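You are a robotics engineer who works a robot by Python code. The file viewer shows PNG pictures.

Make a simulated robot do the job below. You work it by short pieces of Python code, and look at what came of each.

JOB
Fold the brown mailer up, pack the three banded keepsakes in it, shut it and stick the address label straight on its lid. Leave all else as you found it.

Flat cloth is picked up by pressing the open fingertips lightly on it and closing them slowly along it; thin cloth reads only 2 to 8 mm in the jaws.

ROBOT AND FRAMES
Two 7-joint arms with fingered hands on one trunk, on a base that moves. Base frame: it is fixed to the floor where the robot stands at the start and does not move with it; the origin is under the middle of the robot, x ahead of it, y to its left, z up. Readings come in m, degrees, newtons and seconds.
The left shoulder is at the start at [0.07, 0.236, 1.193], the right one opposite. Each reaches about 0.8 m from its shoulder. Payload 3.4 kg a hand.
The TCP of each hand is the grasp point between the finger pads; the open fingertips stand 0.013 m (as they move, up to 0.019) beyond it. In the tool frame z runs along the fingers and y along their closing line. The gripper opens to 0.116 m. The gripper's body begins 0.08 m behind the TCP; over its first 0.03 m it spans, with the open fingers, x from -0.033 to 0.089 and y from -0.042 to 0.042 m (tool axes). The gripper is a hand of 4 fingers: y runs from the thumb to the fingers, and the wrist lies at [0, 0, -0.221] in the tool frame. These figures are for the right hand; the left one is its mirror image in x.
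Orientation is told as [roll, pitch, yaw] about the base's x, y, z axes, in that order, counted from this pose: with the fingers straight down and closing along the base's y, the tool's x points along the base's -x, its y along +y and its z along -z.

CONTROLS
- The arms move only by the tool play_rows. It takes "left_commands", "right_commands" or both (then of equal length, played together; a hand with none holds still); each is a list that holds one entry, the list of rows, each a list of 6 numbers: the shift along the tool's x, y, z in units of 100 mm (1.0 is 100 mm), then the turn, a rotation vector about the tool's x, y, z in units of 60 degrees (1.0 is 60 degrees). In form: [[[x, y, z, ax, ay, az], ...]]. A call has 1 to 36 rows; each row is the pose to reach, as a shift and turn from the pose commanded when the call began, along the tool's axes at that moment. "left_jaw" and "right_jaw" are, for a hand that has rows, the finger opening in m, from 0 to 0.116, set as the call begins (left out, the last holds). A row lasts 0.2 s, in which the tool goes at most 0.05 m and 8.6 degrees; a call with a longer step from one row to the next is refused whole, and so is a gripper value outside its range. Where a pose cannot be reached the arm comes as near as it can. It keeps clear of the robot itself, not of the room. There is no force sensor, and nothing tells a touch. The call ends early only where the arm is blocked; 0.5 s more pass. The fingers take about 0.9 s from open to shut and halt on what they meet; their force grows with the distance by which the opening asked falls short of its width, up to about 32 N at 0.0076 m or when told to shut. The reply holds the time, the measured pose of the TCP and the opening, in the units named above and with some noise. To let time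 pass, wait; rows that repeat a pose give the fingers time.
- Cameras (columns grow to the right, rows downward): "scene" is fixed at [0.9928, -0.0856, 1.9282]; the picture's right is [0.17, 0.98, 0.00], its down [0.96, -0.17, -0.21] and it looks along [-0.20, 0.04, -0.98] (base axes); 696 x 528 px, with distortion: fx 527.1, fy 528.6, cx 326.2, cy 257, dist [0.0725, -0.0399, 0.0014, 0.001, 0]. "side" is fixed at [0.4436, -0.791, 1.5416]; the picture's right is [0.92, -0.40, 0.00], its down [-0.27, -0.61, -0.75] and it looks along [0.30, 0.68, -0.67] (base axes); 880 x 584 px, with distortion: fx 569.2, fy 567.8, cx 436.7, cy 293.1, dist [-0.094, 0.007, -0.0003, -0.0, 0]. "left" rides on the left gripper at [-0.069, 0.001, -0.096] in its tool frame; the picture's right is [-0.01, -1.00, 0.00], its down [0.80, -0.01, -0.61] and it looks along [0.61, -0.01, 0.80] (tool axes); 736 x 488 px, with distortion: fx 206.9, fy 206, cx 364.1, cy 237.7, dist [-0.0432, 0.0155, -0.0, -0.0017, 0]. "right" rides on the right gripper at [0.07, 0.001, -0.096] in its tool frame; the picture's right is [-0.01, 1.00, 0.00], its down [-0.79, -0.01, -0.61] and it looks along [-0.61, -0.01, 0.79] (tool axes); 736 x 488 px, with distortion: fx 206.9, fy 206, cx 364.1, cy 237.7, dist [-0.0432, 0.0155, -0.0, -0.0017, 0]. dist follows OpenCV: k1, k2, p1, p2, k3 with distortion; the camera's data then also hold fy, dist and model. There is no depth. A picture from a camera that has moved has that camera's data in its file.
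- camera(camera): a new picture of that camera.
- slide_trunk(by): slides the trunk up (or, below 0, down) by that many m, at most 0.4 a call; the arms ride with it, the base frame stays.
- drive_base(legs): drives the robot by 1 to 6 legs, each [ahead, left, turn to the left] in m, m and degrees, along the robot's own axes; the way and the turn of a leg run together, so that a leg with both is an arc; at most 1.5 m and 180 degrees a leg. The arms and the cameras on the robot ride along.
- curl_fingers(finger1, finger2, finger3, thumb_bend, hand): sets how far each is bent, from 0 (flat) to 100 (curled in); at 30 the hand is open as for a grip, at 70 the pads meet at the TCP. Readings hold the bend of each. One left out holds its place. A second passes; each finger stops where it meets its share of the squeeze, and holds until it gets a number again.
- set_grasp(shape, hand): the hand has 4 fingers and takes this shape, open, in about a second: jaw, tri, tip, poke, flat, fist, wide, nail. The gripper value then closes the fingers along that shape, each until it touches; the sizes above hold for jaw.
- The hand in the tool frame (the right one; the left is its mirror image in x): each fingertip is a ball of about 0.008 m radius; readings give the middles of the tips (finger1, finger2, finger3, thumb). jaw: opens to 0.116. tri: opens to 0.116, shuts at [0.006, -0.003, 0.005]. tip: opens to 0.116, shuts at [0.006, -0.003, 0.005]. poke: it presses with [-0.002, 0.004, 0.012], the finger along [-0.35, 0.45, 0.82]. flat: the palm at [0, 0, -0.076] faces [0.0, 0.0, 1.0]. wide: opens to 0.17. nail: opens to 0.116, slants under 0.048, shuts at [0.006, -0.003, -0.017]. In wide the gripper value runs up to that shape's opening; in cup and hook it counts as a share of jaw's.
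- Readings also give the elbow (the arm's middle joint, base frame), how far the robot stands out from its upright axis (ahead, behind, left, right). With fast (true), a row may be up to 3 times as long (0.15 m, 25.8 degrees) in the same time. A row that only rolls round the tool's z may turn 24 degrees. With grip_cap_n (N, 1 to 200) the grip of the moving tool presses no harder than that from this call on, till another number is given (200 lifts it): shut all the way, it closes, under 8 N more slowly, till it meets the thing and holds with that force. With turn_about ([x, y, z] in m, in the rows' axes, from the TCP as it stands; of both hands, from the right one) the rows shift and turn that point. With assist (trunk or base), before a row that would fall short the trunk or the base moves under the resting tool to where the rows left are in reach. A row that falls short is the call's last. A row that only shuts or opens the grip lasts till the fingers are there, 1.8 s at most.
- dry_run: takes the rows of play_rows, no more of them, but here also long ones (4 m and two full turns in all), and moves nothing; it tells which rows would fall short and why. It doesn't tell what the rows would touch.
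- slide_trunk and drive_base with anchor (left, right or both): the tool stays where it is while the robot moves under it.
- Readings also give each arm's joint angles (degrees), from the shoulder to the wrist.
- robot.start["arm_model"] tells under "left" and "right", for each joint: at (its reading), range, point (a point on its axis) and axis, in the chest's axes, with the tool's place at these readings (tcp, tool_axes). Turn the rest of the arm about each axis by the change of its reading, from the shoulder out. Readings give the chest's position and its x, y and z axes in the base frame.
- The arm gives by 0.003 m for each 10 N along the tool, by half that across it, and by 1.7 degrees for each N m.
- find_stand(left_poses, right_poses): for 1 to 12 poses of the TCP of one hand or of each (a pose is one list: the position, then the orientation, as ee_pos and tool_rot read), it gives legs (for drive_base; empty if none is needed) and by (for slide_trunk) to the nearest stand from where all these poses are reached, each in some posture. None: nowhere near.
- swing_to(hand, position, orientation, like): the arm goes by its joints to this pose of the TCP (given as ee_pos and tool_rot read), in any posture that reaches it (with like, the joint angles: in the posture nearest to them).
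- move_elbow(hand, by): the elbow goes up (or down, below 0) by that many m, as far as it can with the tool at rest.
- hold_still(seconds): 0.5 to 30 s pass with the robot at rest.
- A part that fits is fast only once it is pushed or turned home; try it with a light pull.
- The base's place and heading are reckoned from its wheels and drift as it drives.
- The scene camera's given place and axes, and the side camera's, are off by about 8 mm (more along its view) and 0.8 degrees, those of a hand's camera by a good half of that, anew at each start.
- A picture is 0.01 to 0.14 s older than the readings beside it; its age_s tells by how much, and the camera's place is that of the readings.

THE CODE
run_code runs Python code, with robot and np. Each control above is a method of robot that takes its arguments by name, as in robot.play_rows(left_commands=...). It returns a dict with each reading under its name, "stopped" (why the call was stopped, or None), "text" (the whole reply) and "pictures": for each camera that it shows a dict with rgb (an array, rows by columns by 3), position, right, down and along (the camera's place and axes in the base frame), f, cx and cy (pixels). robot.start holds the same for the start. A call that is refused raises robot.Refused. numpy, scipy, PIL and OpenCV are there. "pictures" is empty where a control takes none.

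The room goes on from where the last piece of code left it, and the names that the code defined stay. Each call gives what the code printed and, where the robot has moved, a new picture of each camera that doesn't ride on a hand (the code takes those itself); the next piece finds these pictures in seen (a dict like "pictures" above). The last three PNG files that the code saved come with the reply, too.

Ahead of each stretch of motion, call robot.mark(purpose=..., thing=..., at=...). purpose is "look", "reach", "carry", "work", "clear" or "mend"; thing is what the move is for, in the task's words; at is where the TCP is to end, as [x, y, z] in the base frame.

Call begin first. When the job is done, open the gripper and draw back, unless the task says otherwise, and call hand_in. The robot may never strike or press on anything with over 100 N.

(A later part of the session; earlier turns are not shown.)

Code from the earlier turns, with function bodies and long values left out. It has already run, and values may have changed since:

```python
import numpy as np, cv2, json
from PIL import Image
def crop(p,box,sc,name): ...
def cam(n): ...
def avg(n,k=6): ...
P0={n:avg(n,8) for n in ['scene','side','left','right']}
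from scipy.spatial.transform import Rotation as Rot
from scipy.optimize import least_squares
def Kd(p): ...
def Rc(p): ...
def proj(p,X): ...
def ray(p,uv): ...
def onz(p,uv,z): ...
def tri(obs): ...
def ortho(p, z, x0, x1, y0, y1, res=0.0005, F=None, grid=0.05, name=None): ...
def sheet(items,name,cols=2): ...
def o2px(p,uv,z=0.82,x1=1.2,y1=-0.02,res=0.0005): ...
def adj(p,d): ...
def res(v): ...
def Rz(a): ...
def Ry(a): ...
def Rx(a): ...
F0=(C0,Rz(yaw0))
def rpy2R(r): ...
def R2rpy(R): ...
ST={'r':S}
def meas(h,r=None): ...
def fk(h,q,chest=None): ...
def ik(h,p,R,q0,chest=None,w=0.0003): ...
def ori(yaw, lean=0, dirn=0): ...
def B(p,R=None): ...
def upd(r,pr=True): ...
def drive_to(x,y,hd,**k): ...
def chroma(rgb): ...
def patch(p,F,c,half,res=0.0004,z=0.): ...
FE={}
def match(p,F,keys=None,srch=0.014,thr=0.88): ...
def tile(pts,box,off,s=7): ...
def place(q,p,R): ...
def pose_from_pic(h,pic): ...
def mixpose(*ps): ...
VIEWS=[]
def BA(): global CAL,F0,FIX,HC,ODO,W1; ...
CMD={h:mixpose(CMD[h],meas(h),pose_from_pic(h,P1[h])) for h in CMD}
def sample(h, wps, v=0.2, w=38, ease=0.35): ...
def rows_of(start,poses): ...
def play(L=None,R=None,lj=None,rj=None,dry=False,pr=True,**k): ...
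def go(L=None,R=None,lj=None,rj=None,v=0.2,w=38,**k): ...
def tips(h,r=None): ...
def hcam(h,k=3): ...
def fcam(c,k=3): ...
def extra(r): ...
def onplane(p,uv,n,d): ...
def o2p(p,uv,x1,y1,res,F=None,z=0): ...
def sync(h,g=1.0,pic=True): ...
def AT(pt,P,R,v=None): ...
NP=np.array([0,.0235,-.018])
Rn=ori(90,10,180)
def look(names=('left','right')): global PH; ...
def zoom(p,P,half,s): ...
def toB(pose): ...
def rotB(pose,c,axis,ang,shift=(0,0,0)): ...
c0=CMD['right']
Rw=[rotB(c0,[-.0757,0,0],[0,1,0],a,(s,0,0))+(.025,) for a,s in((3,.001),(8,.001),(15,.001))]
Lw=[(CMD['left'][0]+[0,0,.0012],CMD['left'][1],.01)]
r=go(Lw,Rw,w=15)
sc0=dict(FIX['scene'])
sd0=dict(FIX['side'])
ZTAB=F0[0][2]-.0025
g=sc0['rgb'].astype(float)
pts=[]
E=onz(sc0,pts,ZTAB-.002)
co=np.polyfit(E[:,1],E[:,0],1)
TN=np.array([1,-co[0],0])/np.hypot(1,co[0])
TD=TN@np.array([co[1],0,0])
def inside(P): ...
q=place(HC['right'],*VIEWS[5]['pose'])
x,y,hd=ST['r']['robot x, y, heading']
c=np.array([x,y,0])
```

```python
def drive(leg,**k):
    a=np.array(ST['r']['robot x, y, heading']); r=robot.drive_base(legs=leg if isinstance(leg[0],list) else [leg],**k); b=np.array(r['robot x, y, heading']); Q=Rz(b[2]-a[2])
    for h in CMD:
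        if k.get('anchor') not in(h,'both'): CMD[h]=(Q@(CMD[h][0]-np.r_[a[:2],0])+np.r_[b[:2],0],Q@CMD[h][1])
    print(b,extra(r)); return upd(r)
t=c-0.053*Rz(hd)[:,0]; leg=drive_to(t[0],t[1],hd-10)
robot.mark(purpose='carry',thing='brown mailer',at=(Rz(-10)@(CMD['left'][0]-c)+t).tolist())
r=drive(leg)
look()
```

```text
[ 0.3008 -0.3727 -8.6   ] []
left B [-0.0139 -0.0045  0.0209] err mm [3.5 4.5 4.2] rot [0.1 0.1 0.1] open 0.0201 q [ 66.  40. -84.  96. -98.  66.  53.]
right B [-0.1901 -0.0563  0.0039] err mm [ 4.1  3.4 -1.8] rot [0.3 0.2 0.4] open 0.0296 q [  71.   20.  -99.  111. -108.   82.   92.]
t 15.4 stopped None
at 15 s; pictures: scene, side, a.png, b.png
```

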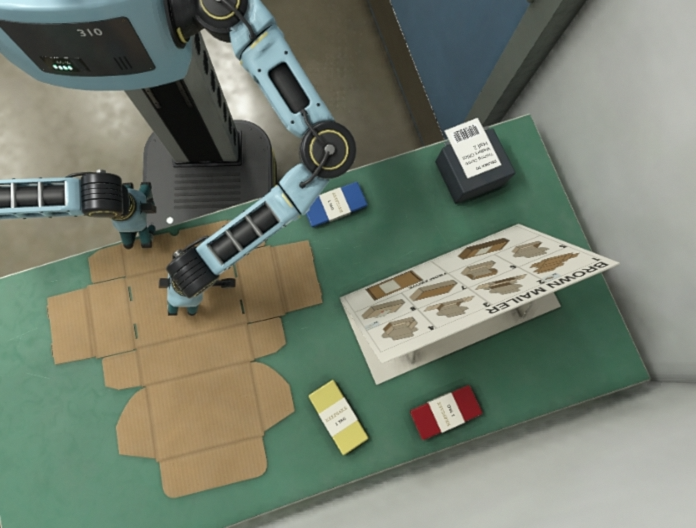

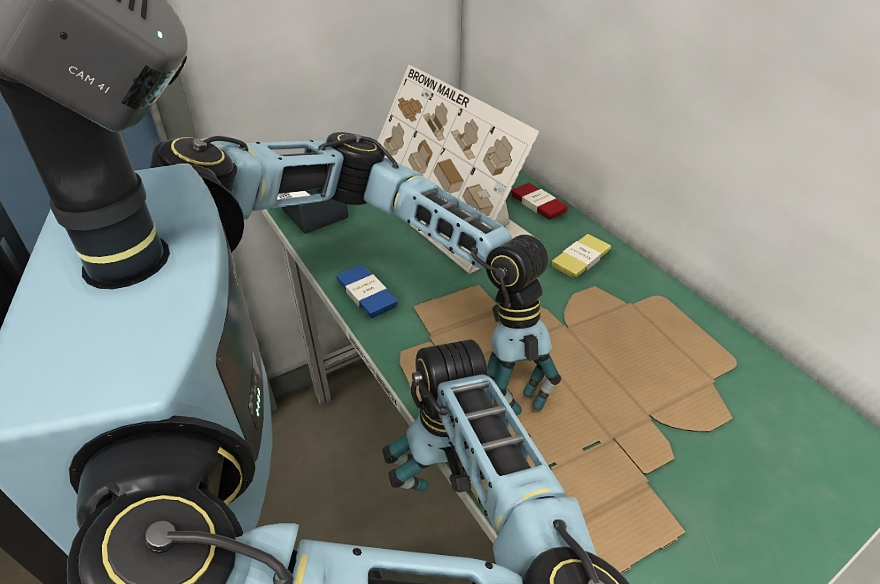

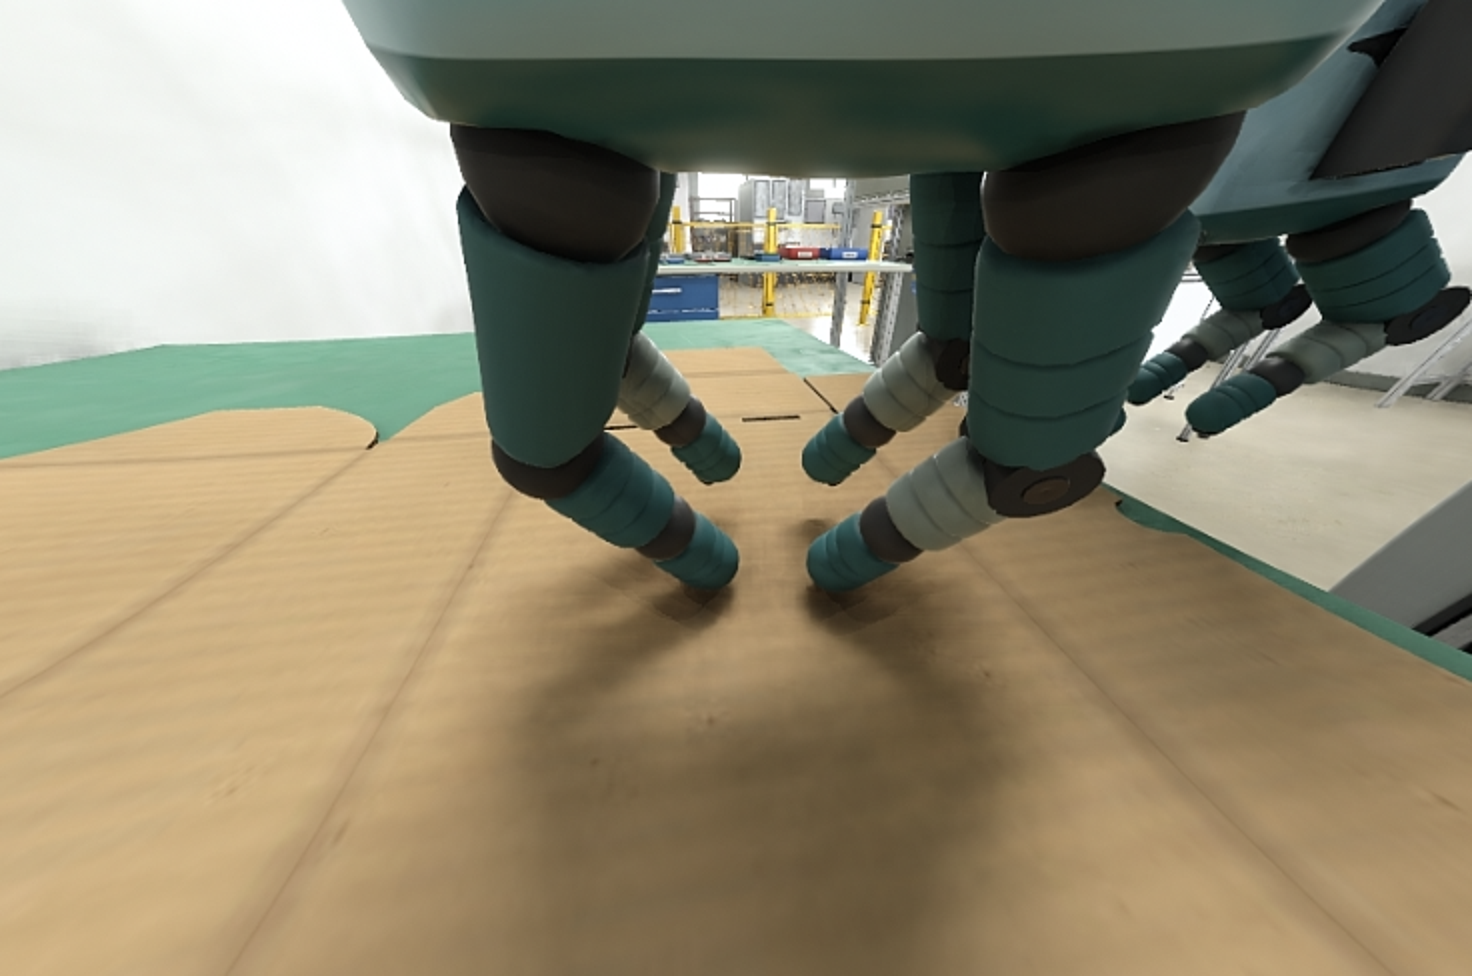

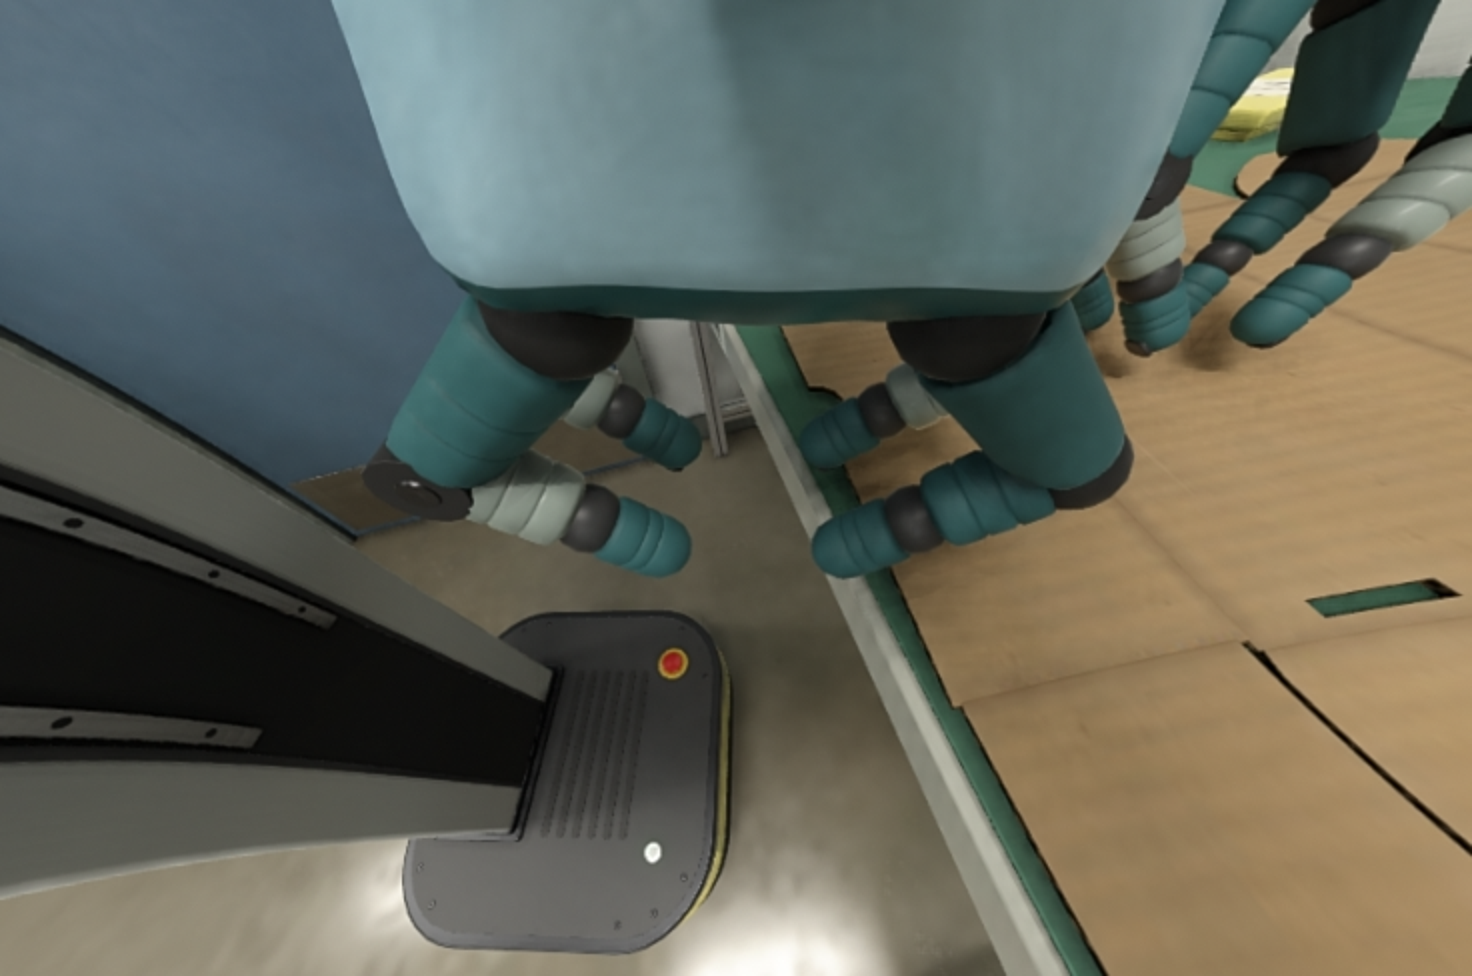

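```python
for h in CMD: CMD[h]=(CMD[h][0]+F0[1]@np.array([.003,.003,0]),CMD[h][1])
p,R=toB(CMD['left'])
Lw=[B(p+[.004,.004,.025],R),B([.078,.072,.035],ori(90))]
go(Lw,dry=True)
robot.mark(purpose='mend',thing='brown mailer',at=Lw[-1][0].tolist())
r=go(Lw,lj=.116,v=.15)
r=robot.set_grasp(shape='wide',hand='left'); upd(r); print(r['left_fingertips'])
look()
ortho(PH['left'],0,-.12,.26,-.16,.18,res=.0004,F=F0,grid=.02,name='c.png')
```

```text
6 rows: every row is in reach
left fingertips at the last pose, as now bent (base frame): [[0.856, -0.261, 0.858], [0.856, -0.299, 0.858], [0.89, -0.298, 0.858], [0.89, -0.261, 0.858]]
left B [0.0789 0.0723 0.0388] err mm [0.9 0.3 3.8] rot [-0.   0.4 -0.1] open 0.116 q [  75.   32.  -87.   75. -101.   82.   54.]
right B [-0.19   -0.056   0.0038] err mm [ 1.2  0.7 -1.9] rot [0.3 0.2 0.4] open 0.0296 q [  71.   20.  -99.  111. -108.   82.   92.]
t 17.3 stopped None
left B [0.0791 0.0724 0.0388] err mm [1.1 0.4 3.8] rot [-0.   0.3 -0.1] open 0.1671 q [  75.   32.  -87.   75. -101.   82.   54.]
right B [-0.19   -0.056   0.0038] err mm [ 1.2  0.7 -1.9] rot [0.3 0.2 0.4] open 0.0296 q [  71.   20.  -99.  111. -108.   82.   92.]
t 18.2 stopped None
[[-0.0188, 0.091, -0.0109], [0.019, 0.0904, -0.0105], [0.0189, -0.0926, -0.0121], [-0.0198, -0.0942, -0.0146]]
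at 18 s; pictures: scene, side, a.png, b.png, c.png
```

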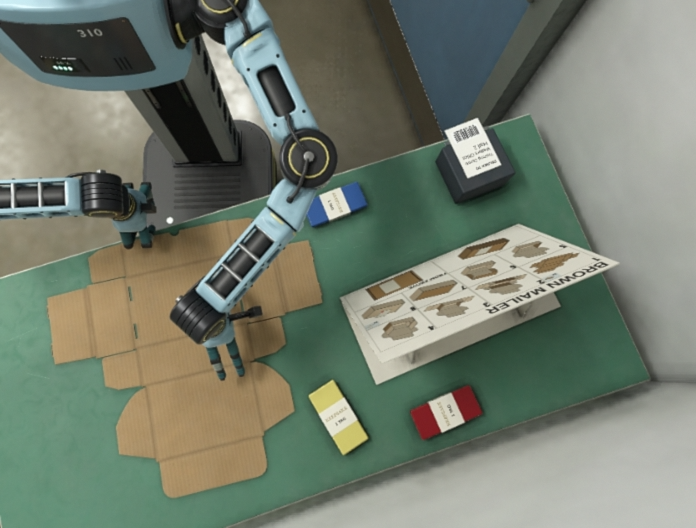

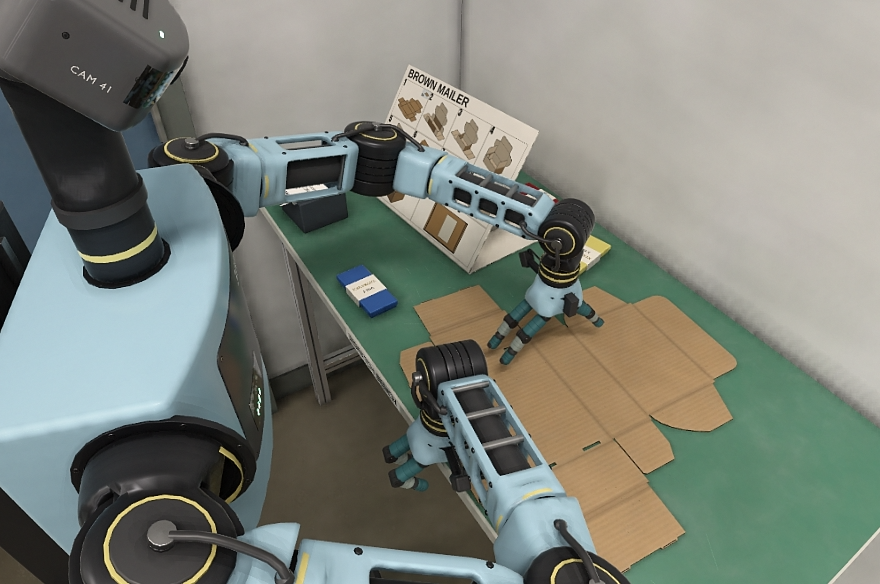

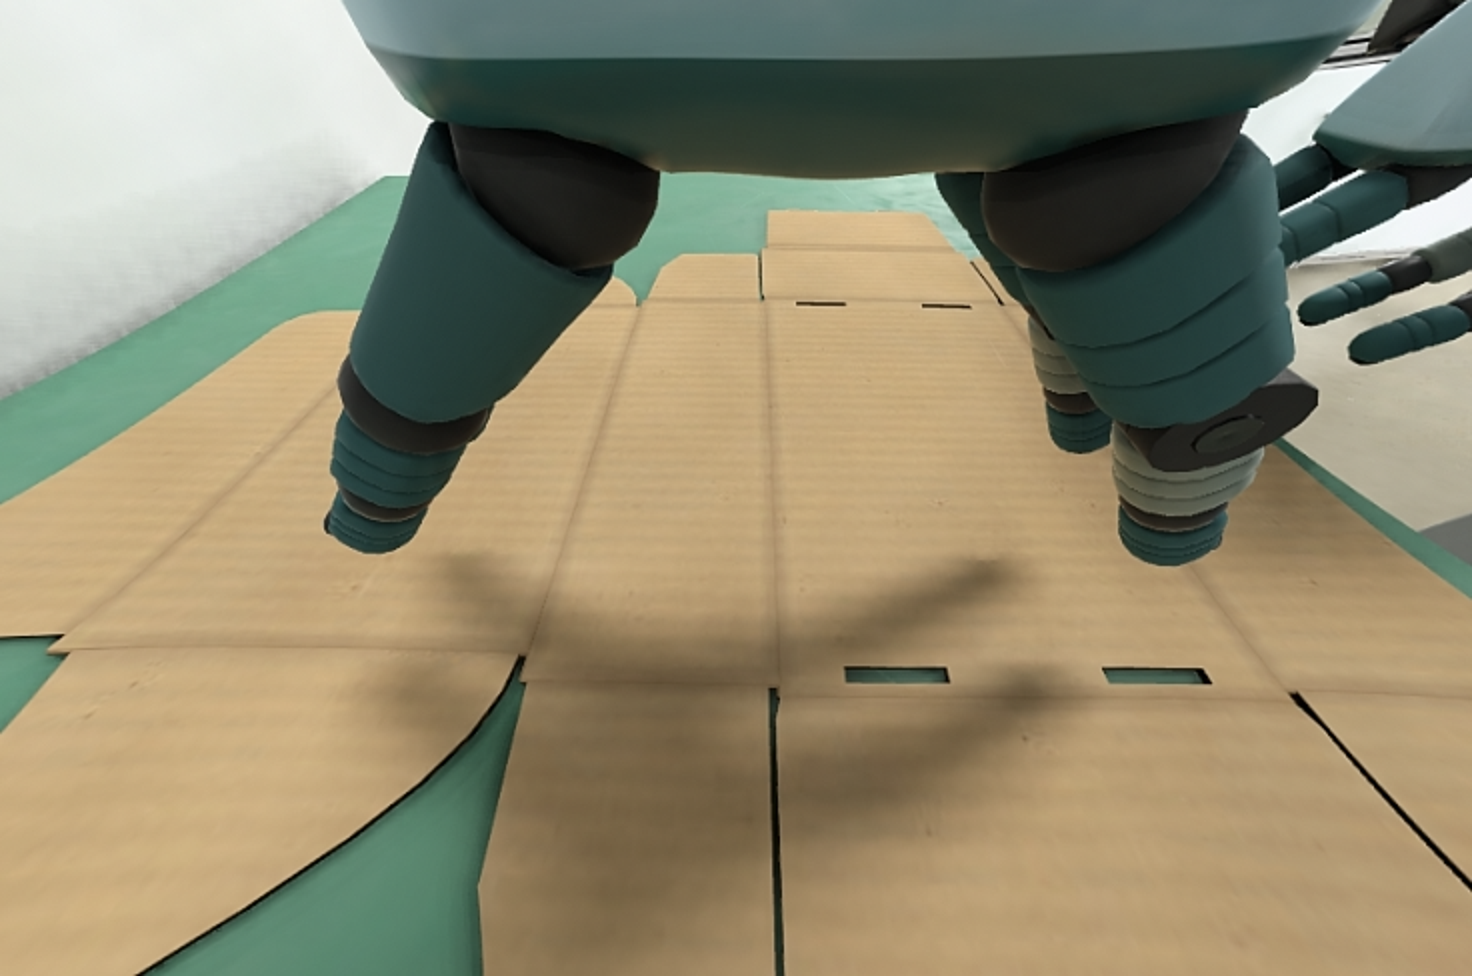

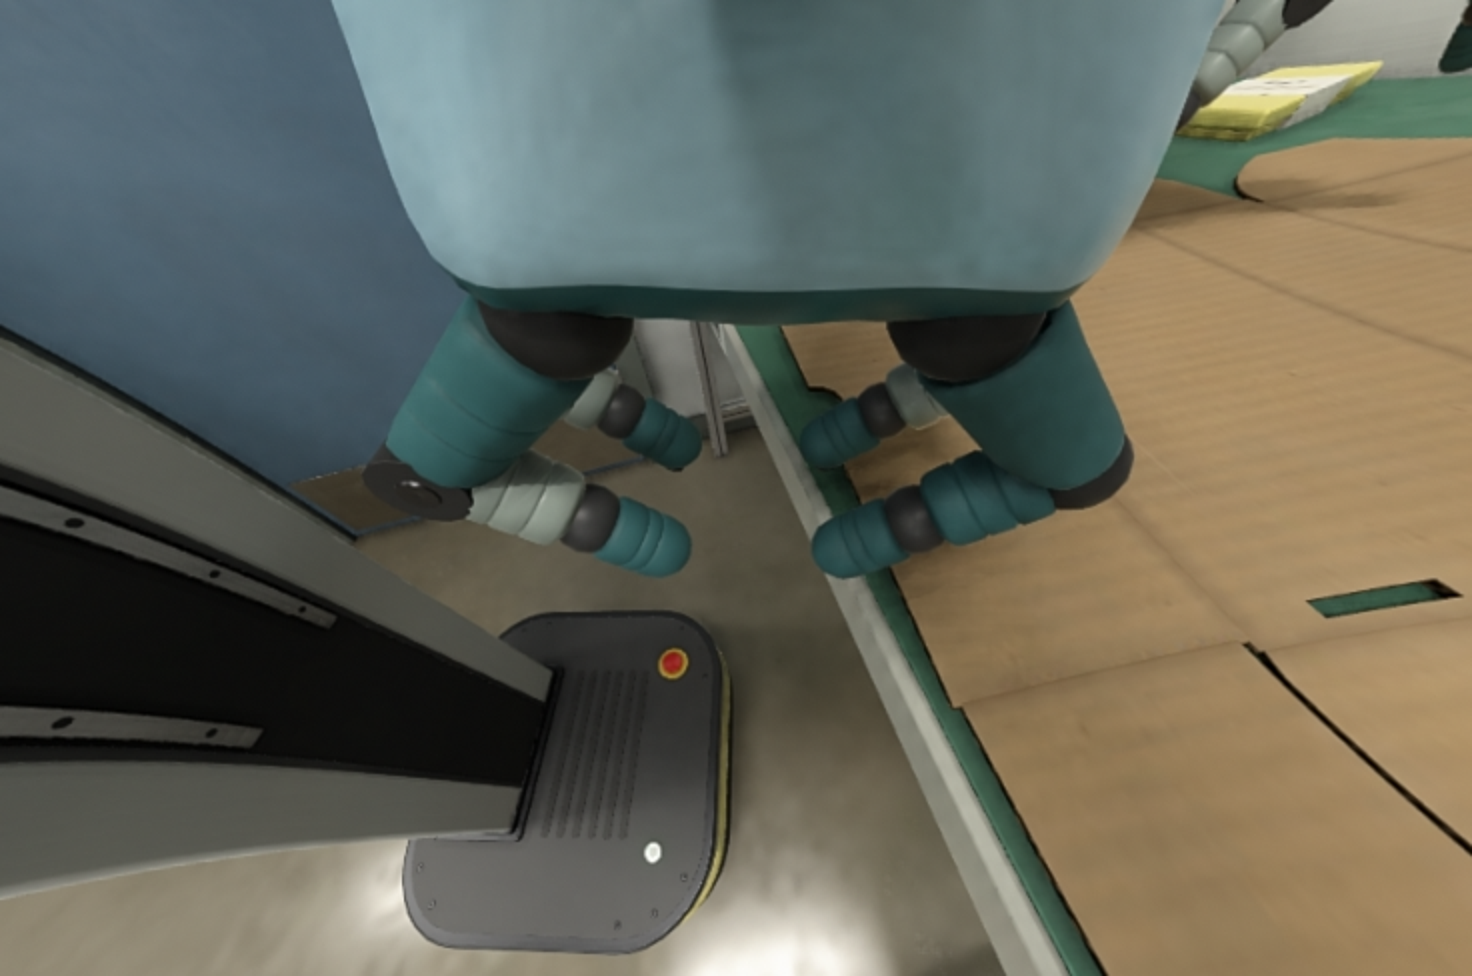

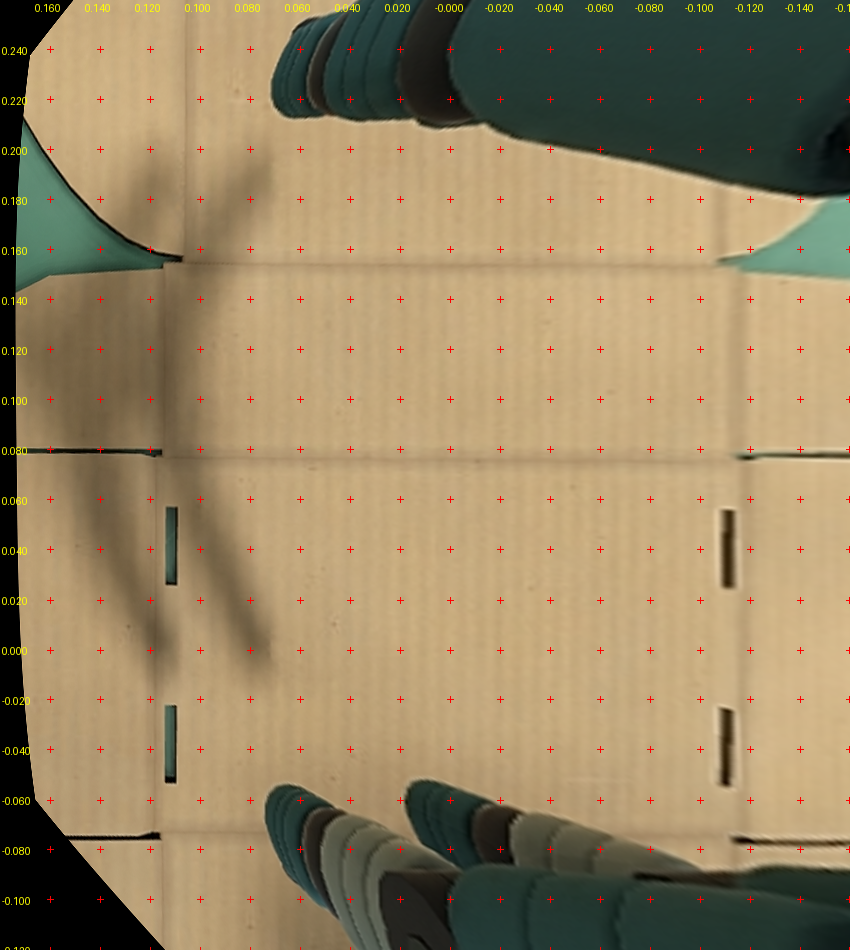

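```python
for h in CMD: sync(h,1.0)
Fn=(np.array([.742,-.436,F0[0][2]]),Rz(-8))
pp=np.array([.079,.072,-.0075]); Rl=ori(90)
a=sample('left',[B(pp+[0,0,.012],Rl)+(.1,),B(pp,Rl)+(.03,)])
robot.mark(purpose='reach',thing='brown mailer',at=a[-1][0].tolist())
r=play(a); print(r['left_fingertips'],tips('left'))
```

```text
left B [ 0.0777  0.0723 -0.0061] err mm [-1.3  0.3  1.4] rot [-0.1 -0.2  0. ] open 0.17 q [  71.   30.  -88.   71. -103.   77.   53.]
right B [-0.1901 -0.056   0.0038] err mm [ 0.   0.6 -1.4] rot [ 0.  -0.   0.1] open 0.0296 q [  71.   20.  -99.  111. -108.   82.   92.]
t 20.1 stopped None
[[-0.019, 0.0951, -0.0139], [0.0192, 0.096, -0.0151], [0.0186, -0.0936, -0.013], [-0.0198, -0.0942, -0.0146]] [[-0.0174  0.0913  0.0074]
 [-0.0183  0.0531  0.0086]
 [ 0.1713  0.0537  0.0072]
 [ 0.1719  0.0921  0.0087]]
at 20 s; pictures: scene, side
```

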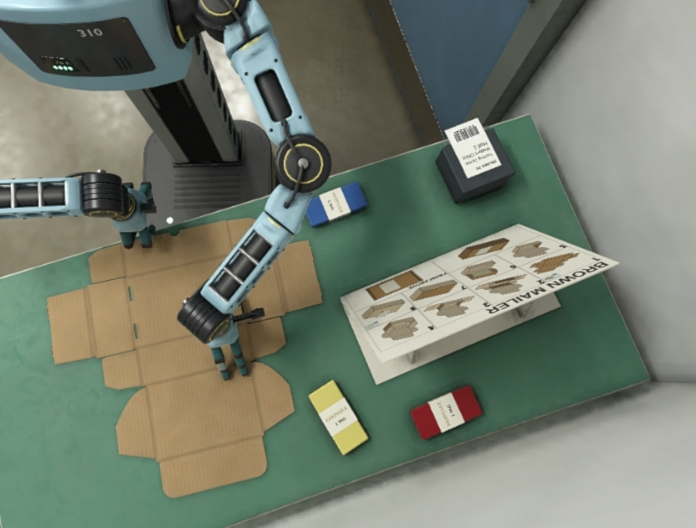

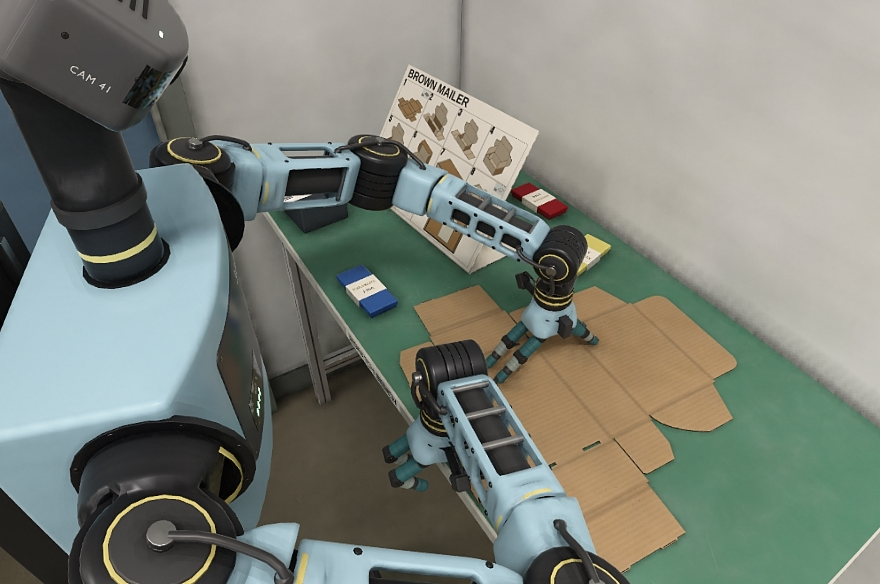

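```python
pp2=pp+[0,0,-.0025]
Lw=[B(pp2,Rl)+(.02,),(Fn[0]+Fn[1]@pp2,Fn[1]@Rl,.06)]
robot.mark(purpose='carry',thing='brown mailer',at=Lw[-1][0].tolist())
r=go(Lw); print(r['left_fingertips'])
look()
ortho(PH['left'],0,-.2,.26,-.3,.18,res=.0005,F=Fn,grid=.02,name='c.png')
```

```text
left B [ 0.0316 -0.02   -0.0071] err mm [-0.1  0.5  2.9] rot [ 0.  -0.4  0.2] open 0.1697 q [  71.   19.  -90.   72. -106.   78.   55.]
right B [-0.1902 -0.0559  0.0039] err mm [-0.1  0.7 -1.3] rot [-0.1 -0.   0.1] open 0.0296 q [  71.   20.  -99.  111. -108.   82.   92.]
t 23.2 stopped None
[[-0.0192, 0.0958, -0.0149], [0.0187, 0.0951, -0.0134], [0.0186, -0.0936, -0.013], [-0.0169, -0.0944, -0.0142]]
at 23 s; pictures: scene, side, a.png, b.png, c.png
```

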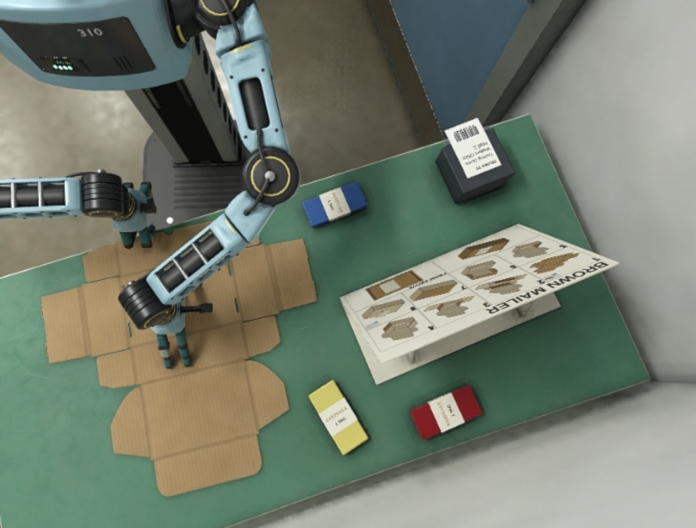

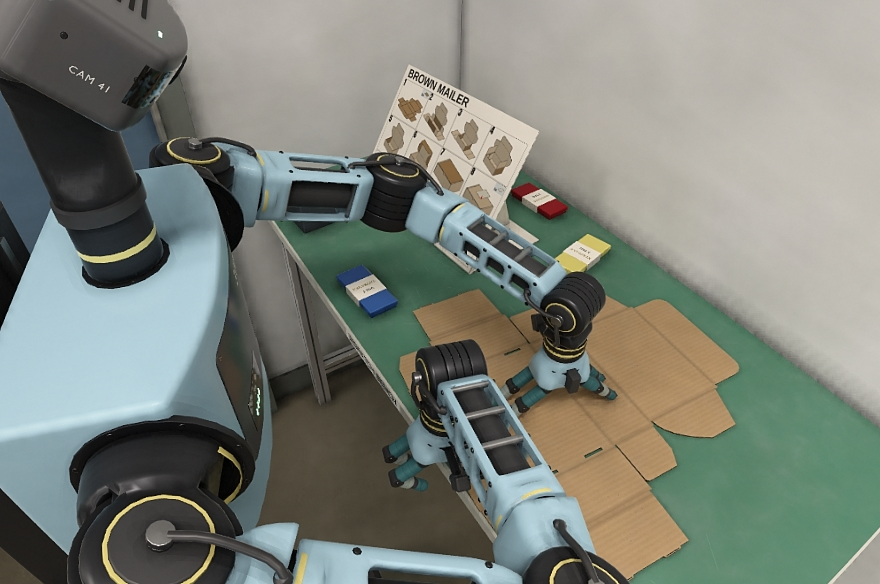

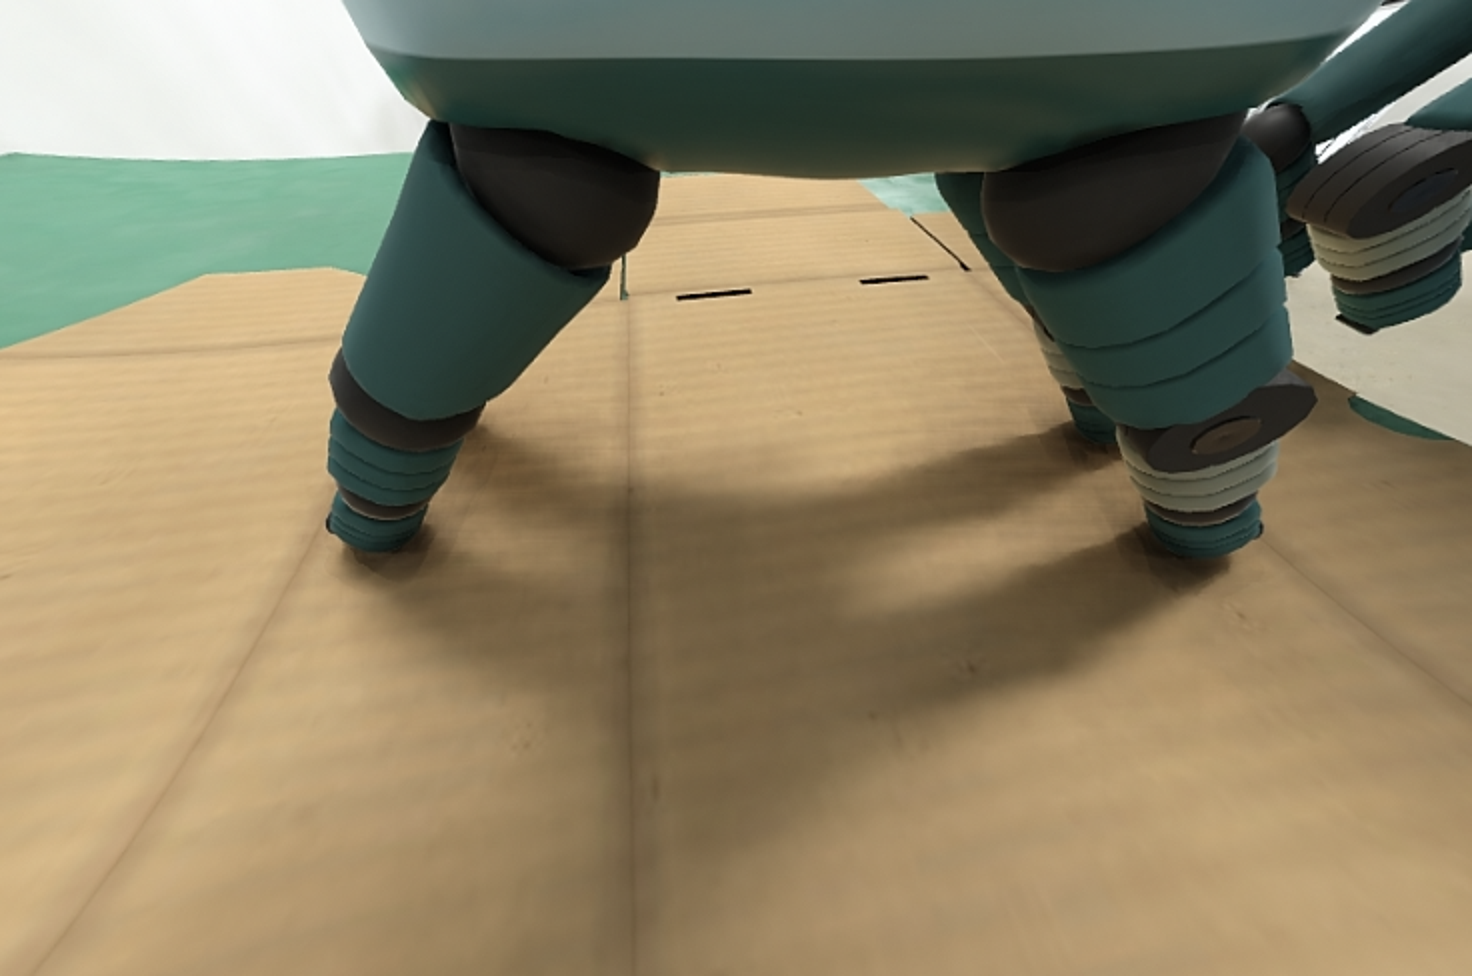

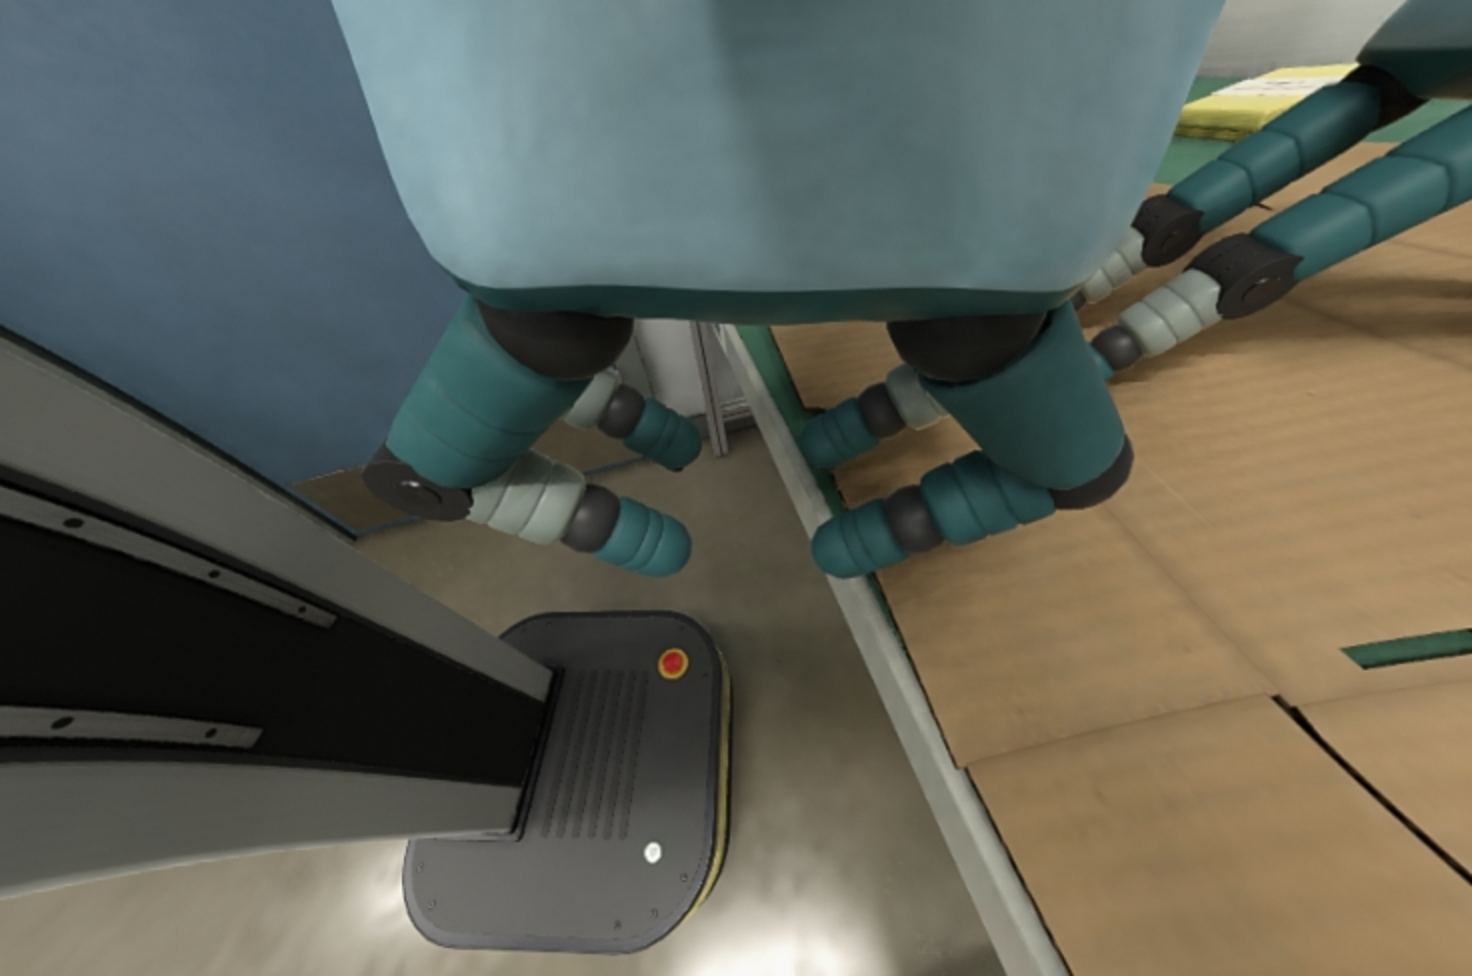

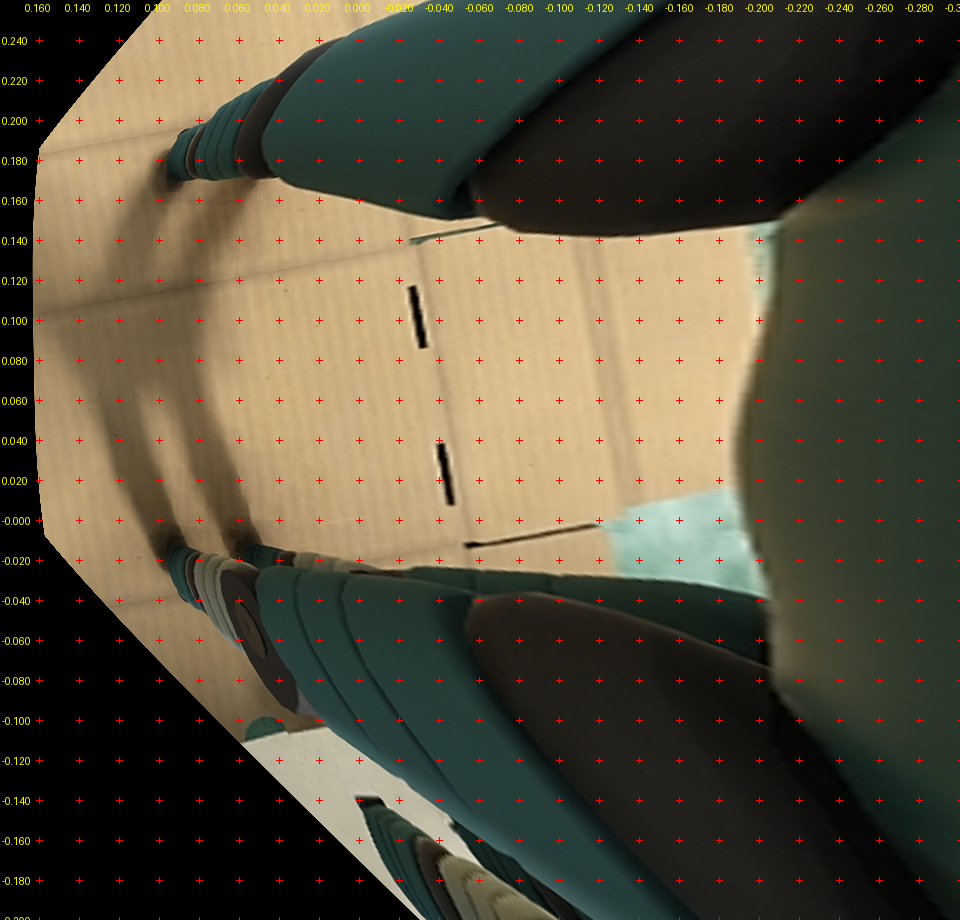

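```python
def fitblank(F,cams,keys=None,srch=.015,thr=.93):
    for it in range(2):
        A=[];Bw=[];nm=[]
        for q in cams:
            for k,m in match(q,F,keys,srch,thr).items(): A.append(np.r_[FE[k],0]); Bw.append(onz(q,m[0],F[0][2])[0]); nm.append(k)
        A=np.array(A)*.9985; Bw=np.array(Bw); y0=np.degrees(np.arctan2(F[1][1,0],F[1][0,0]))
        o=least_squares(lambda u:(A@Rz(u[2]).T+np.r_[u[:2],F[0][2]]-Bw)[:,:2].ravel(),[F[0][0],F[0][1],y0],loss='cauchy',f_scale=.001)
        F=(np.r_[o.x[:2],F[0][2]],Rz(o.x[2])); srch=.006
    print('fit',o.x,len(A),'med res mm',np.median(np.abs(o.fun))*1000); return F
PS={c:fcam(c) for c in('scene','side')}
Fg=(F0[0]+[0,-.01,0],F0[1])
F0=fitblank(Fg,[PS['scene']]); fitblank(Fg,[PS['side']])
ortho(PS['scene'],0,-.25,.42,-.36,.45,res=.0007,F=F0,grid=.05,name='a.png')
def BF(F,p,R): return F[0]+F[1]@np.array(p,float),F[1]@R
pl=toB(CMD['left'])[0]; pr_=toB(CMD['right'])[0]; print(pl,pr_)
Lw=[B(pl+[0,.003,.022],ori(85)),B([-.004,.222,.02],ori(90))]
Rw=[B(pr_+[.005,-.01,.04],ori(82)),B([-.004,-.235,.035],ori(90))]
go(Lw,Rw,dry=True)
```

```text
fit [ 0.7928 -0.3676  2.7247] 20 med res mm 0.25467574731828646
fit [ 0.7929 -0.3674  2.7107] 16 med res mm 0.2198431584963384
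[ 0.0371 -0.0099 -0.01  ] [-0.185  -0.045   0.0051]
10 rows: every row is in reach
left fingertips at the last pose, as now bent (base frame): [[0.68, -0.132, 0.858], [0.683, -0.17, 0.857], [0.872, -0.16, 0.856], [0.87, -0.124, 0.857]]
right fingertips at the last pose, as now bent (base frame): [[0.777, -0.622, 0.875], [0.776, -0.584, 0.874], [0.822, -0.582, 0.876], [0.823, -0.62, 0.875]]
at 23 s; pictures: scene, side, a.png
```

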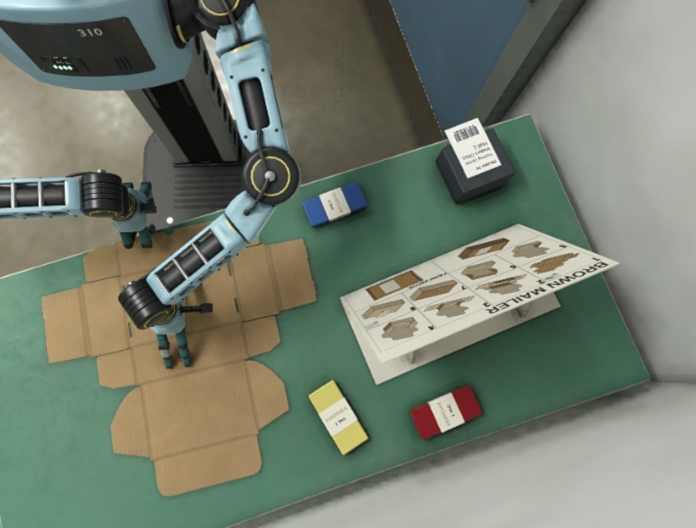

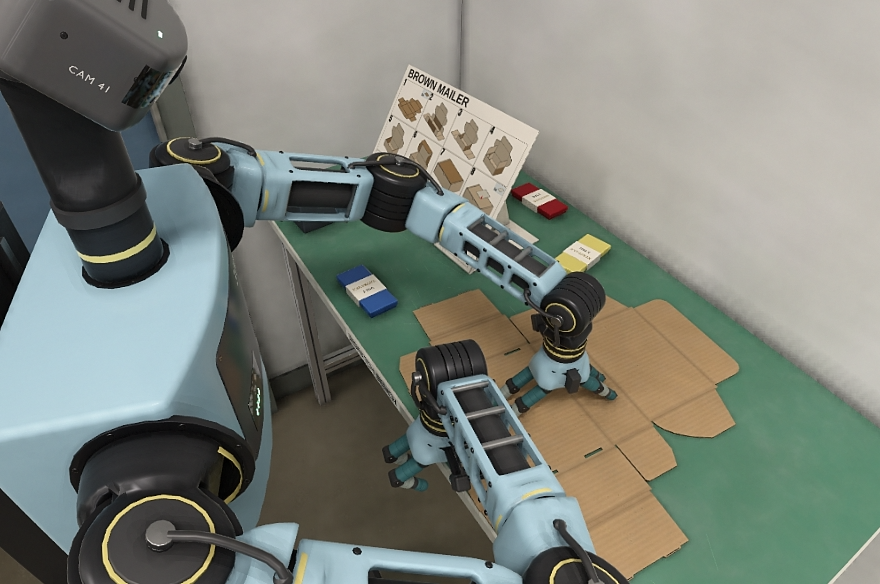

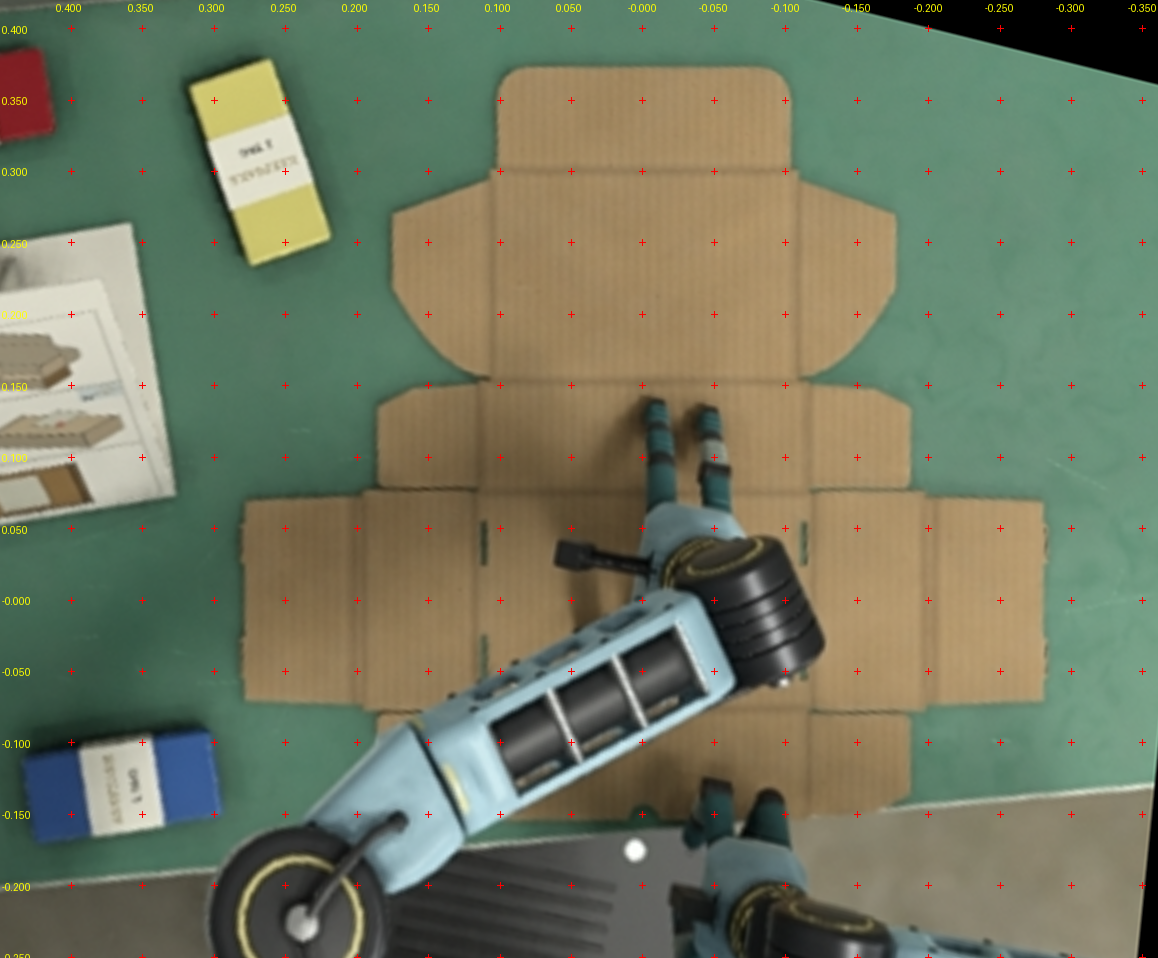

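```python
robot.mark(purpose='reach',thing='side panels of the brown mailer',at=Rw[-1][0].tolist())
r=go(Lw,Rw,rj=.116)
r=robot.set_grasp(shape='wide',hand='right'); upd(r)
for h in CMD: print(h,F0[1].T@(pose_from_pic(h,cam(h))[0]-CMD[h][0]))
look()
a=ortho(PH['left'],0,-.14,.14,.1,.3,res=.0004,F=F0,grid=.02); b=ortho(PH['right'],0,-.14,.14,-.3,-.1,res=.0004,F=F0,grid=.02)
O=Image.new('RGB',(1000,700)); O.paste(a,(0,0)); O.paste(b,(500,0)); O.save('c.png')
```

```text
left B [-0.006   0.2205  0.0206] err mm [-2.  -1.5  0.6] rot [ 0.1 -0.2  0.1] open 0.1698 q [  70.   66.  -90.  108. -104.   76.   55.]
right B [-0.0049 -0.232   0.0346] err mm [-0.9  3.  -0.4] rot [ 0.1  0.  -0.1] open 0.1158 q [ 78.  33. -93.  83. -99.  79.  39.]
t 25.9 stopped None
left B [-0.0058  0.2201  0.0206] err mm [-1.8 -1.9  0.6] rot [ 0.  -0.2 -0. ] open 0.1698 q [  70.   66.  -90.  108. -104.   76.   55.]
right B [-0.0049 -0.232   0.0346] err mm [-0.9  3.  -0.4] rot [ 0.   0.  -0.1] open 0.1698 q [ 78.  34. -93.  83. -99.  79.  39.]
t 26.8 stopped None
left [-0.0012 -0.0016 -0.0004]
right [-0.0002  0.0019  0.0016]
at 27 s; pictures: scene, side, a.png, b.png, c.png
```

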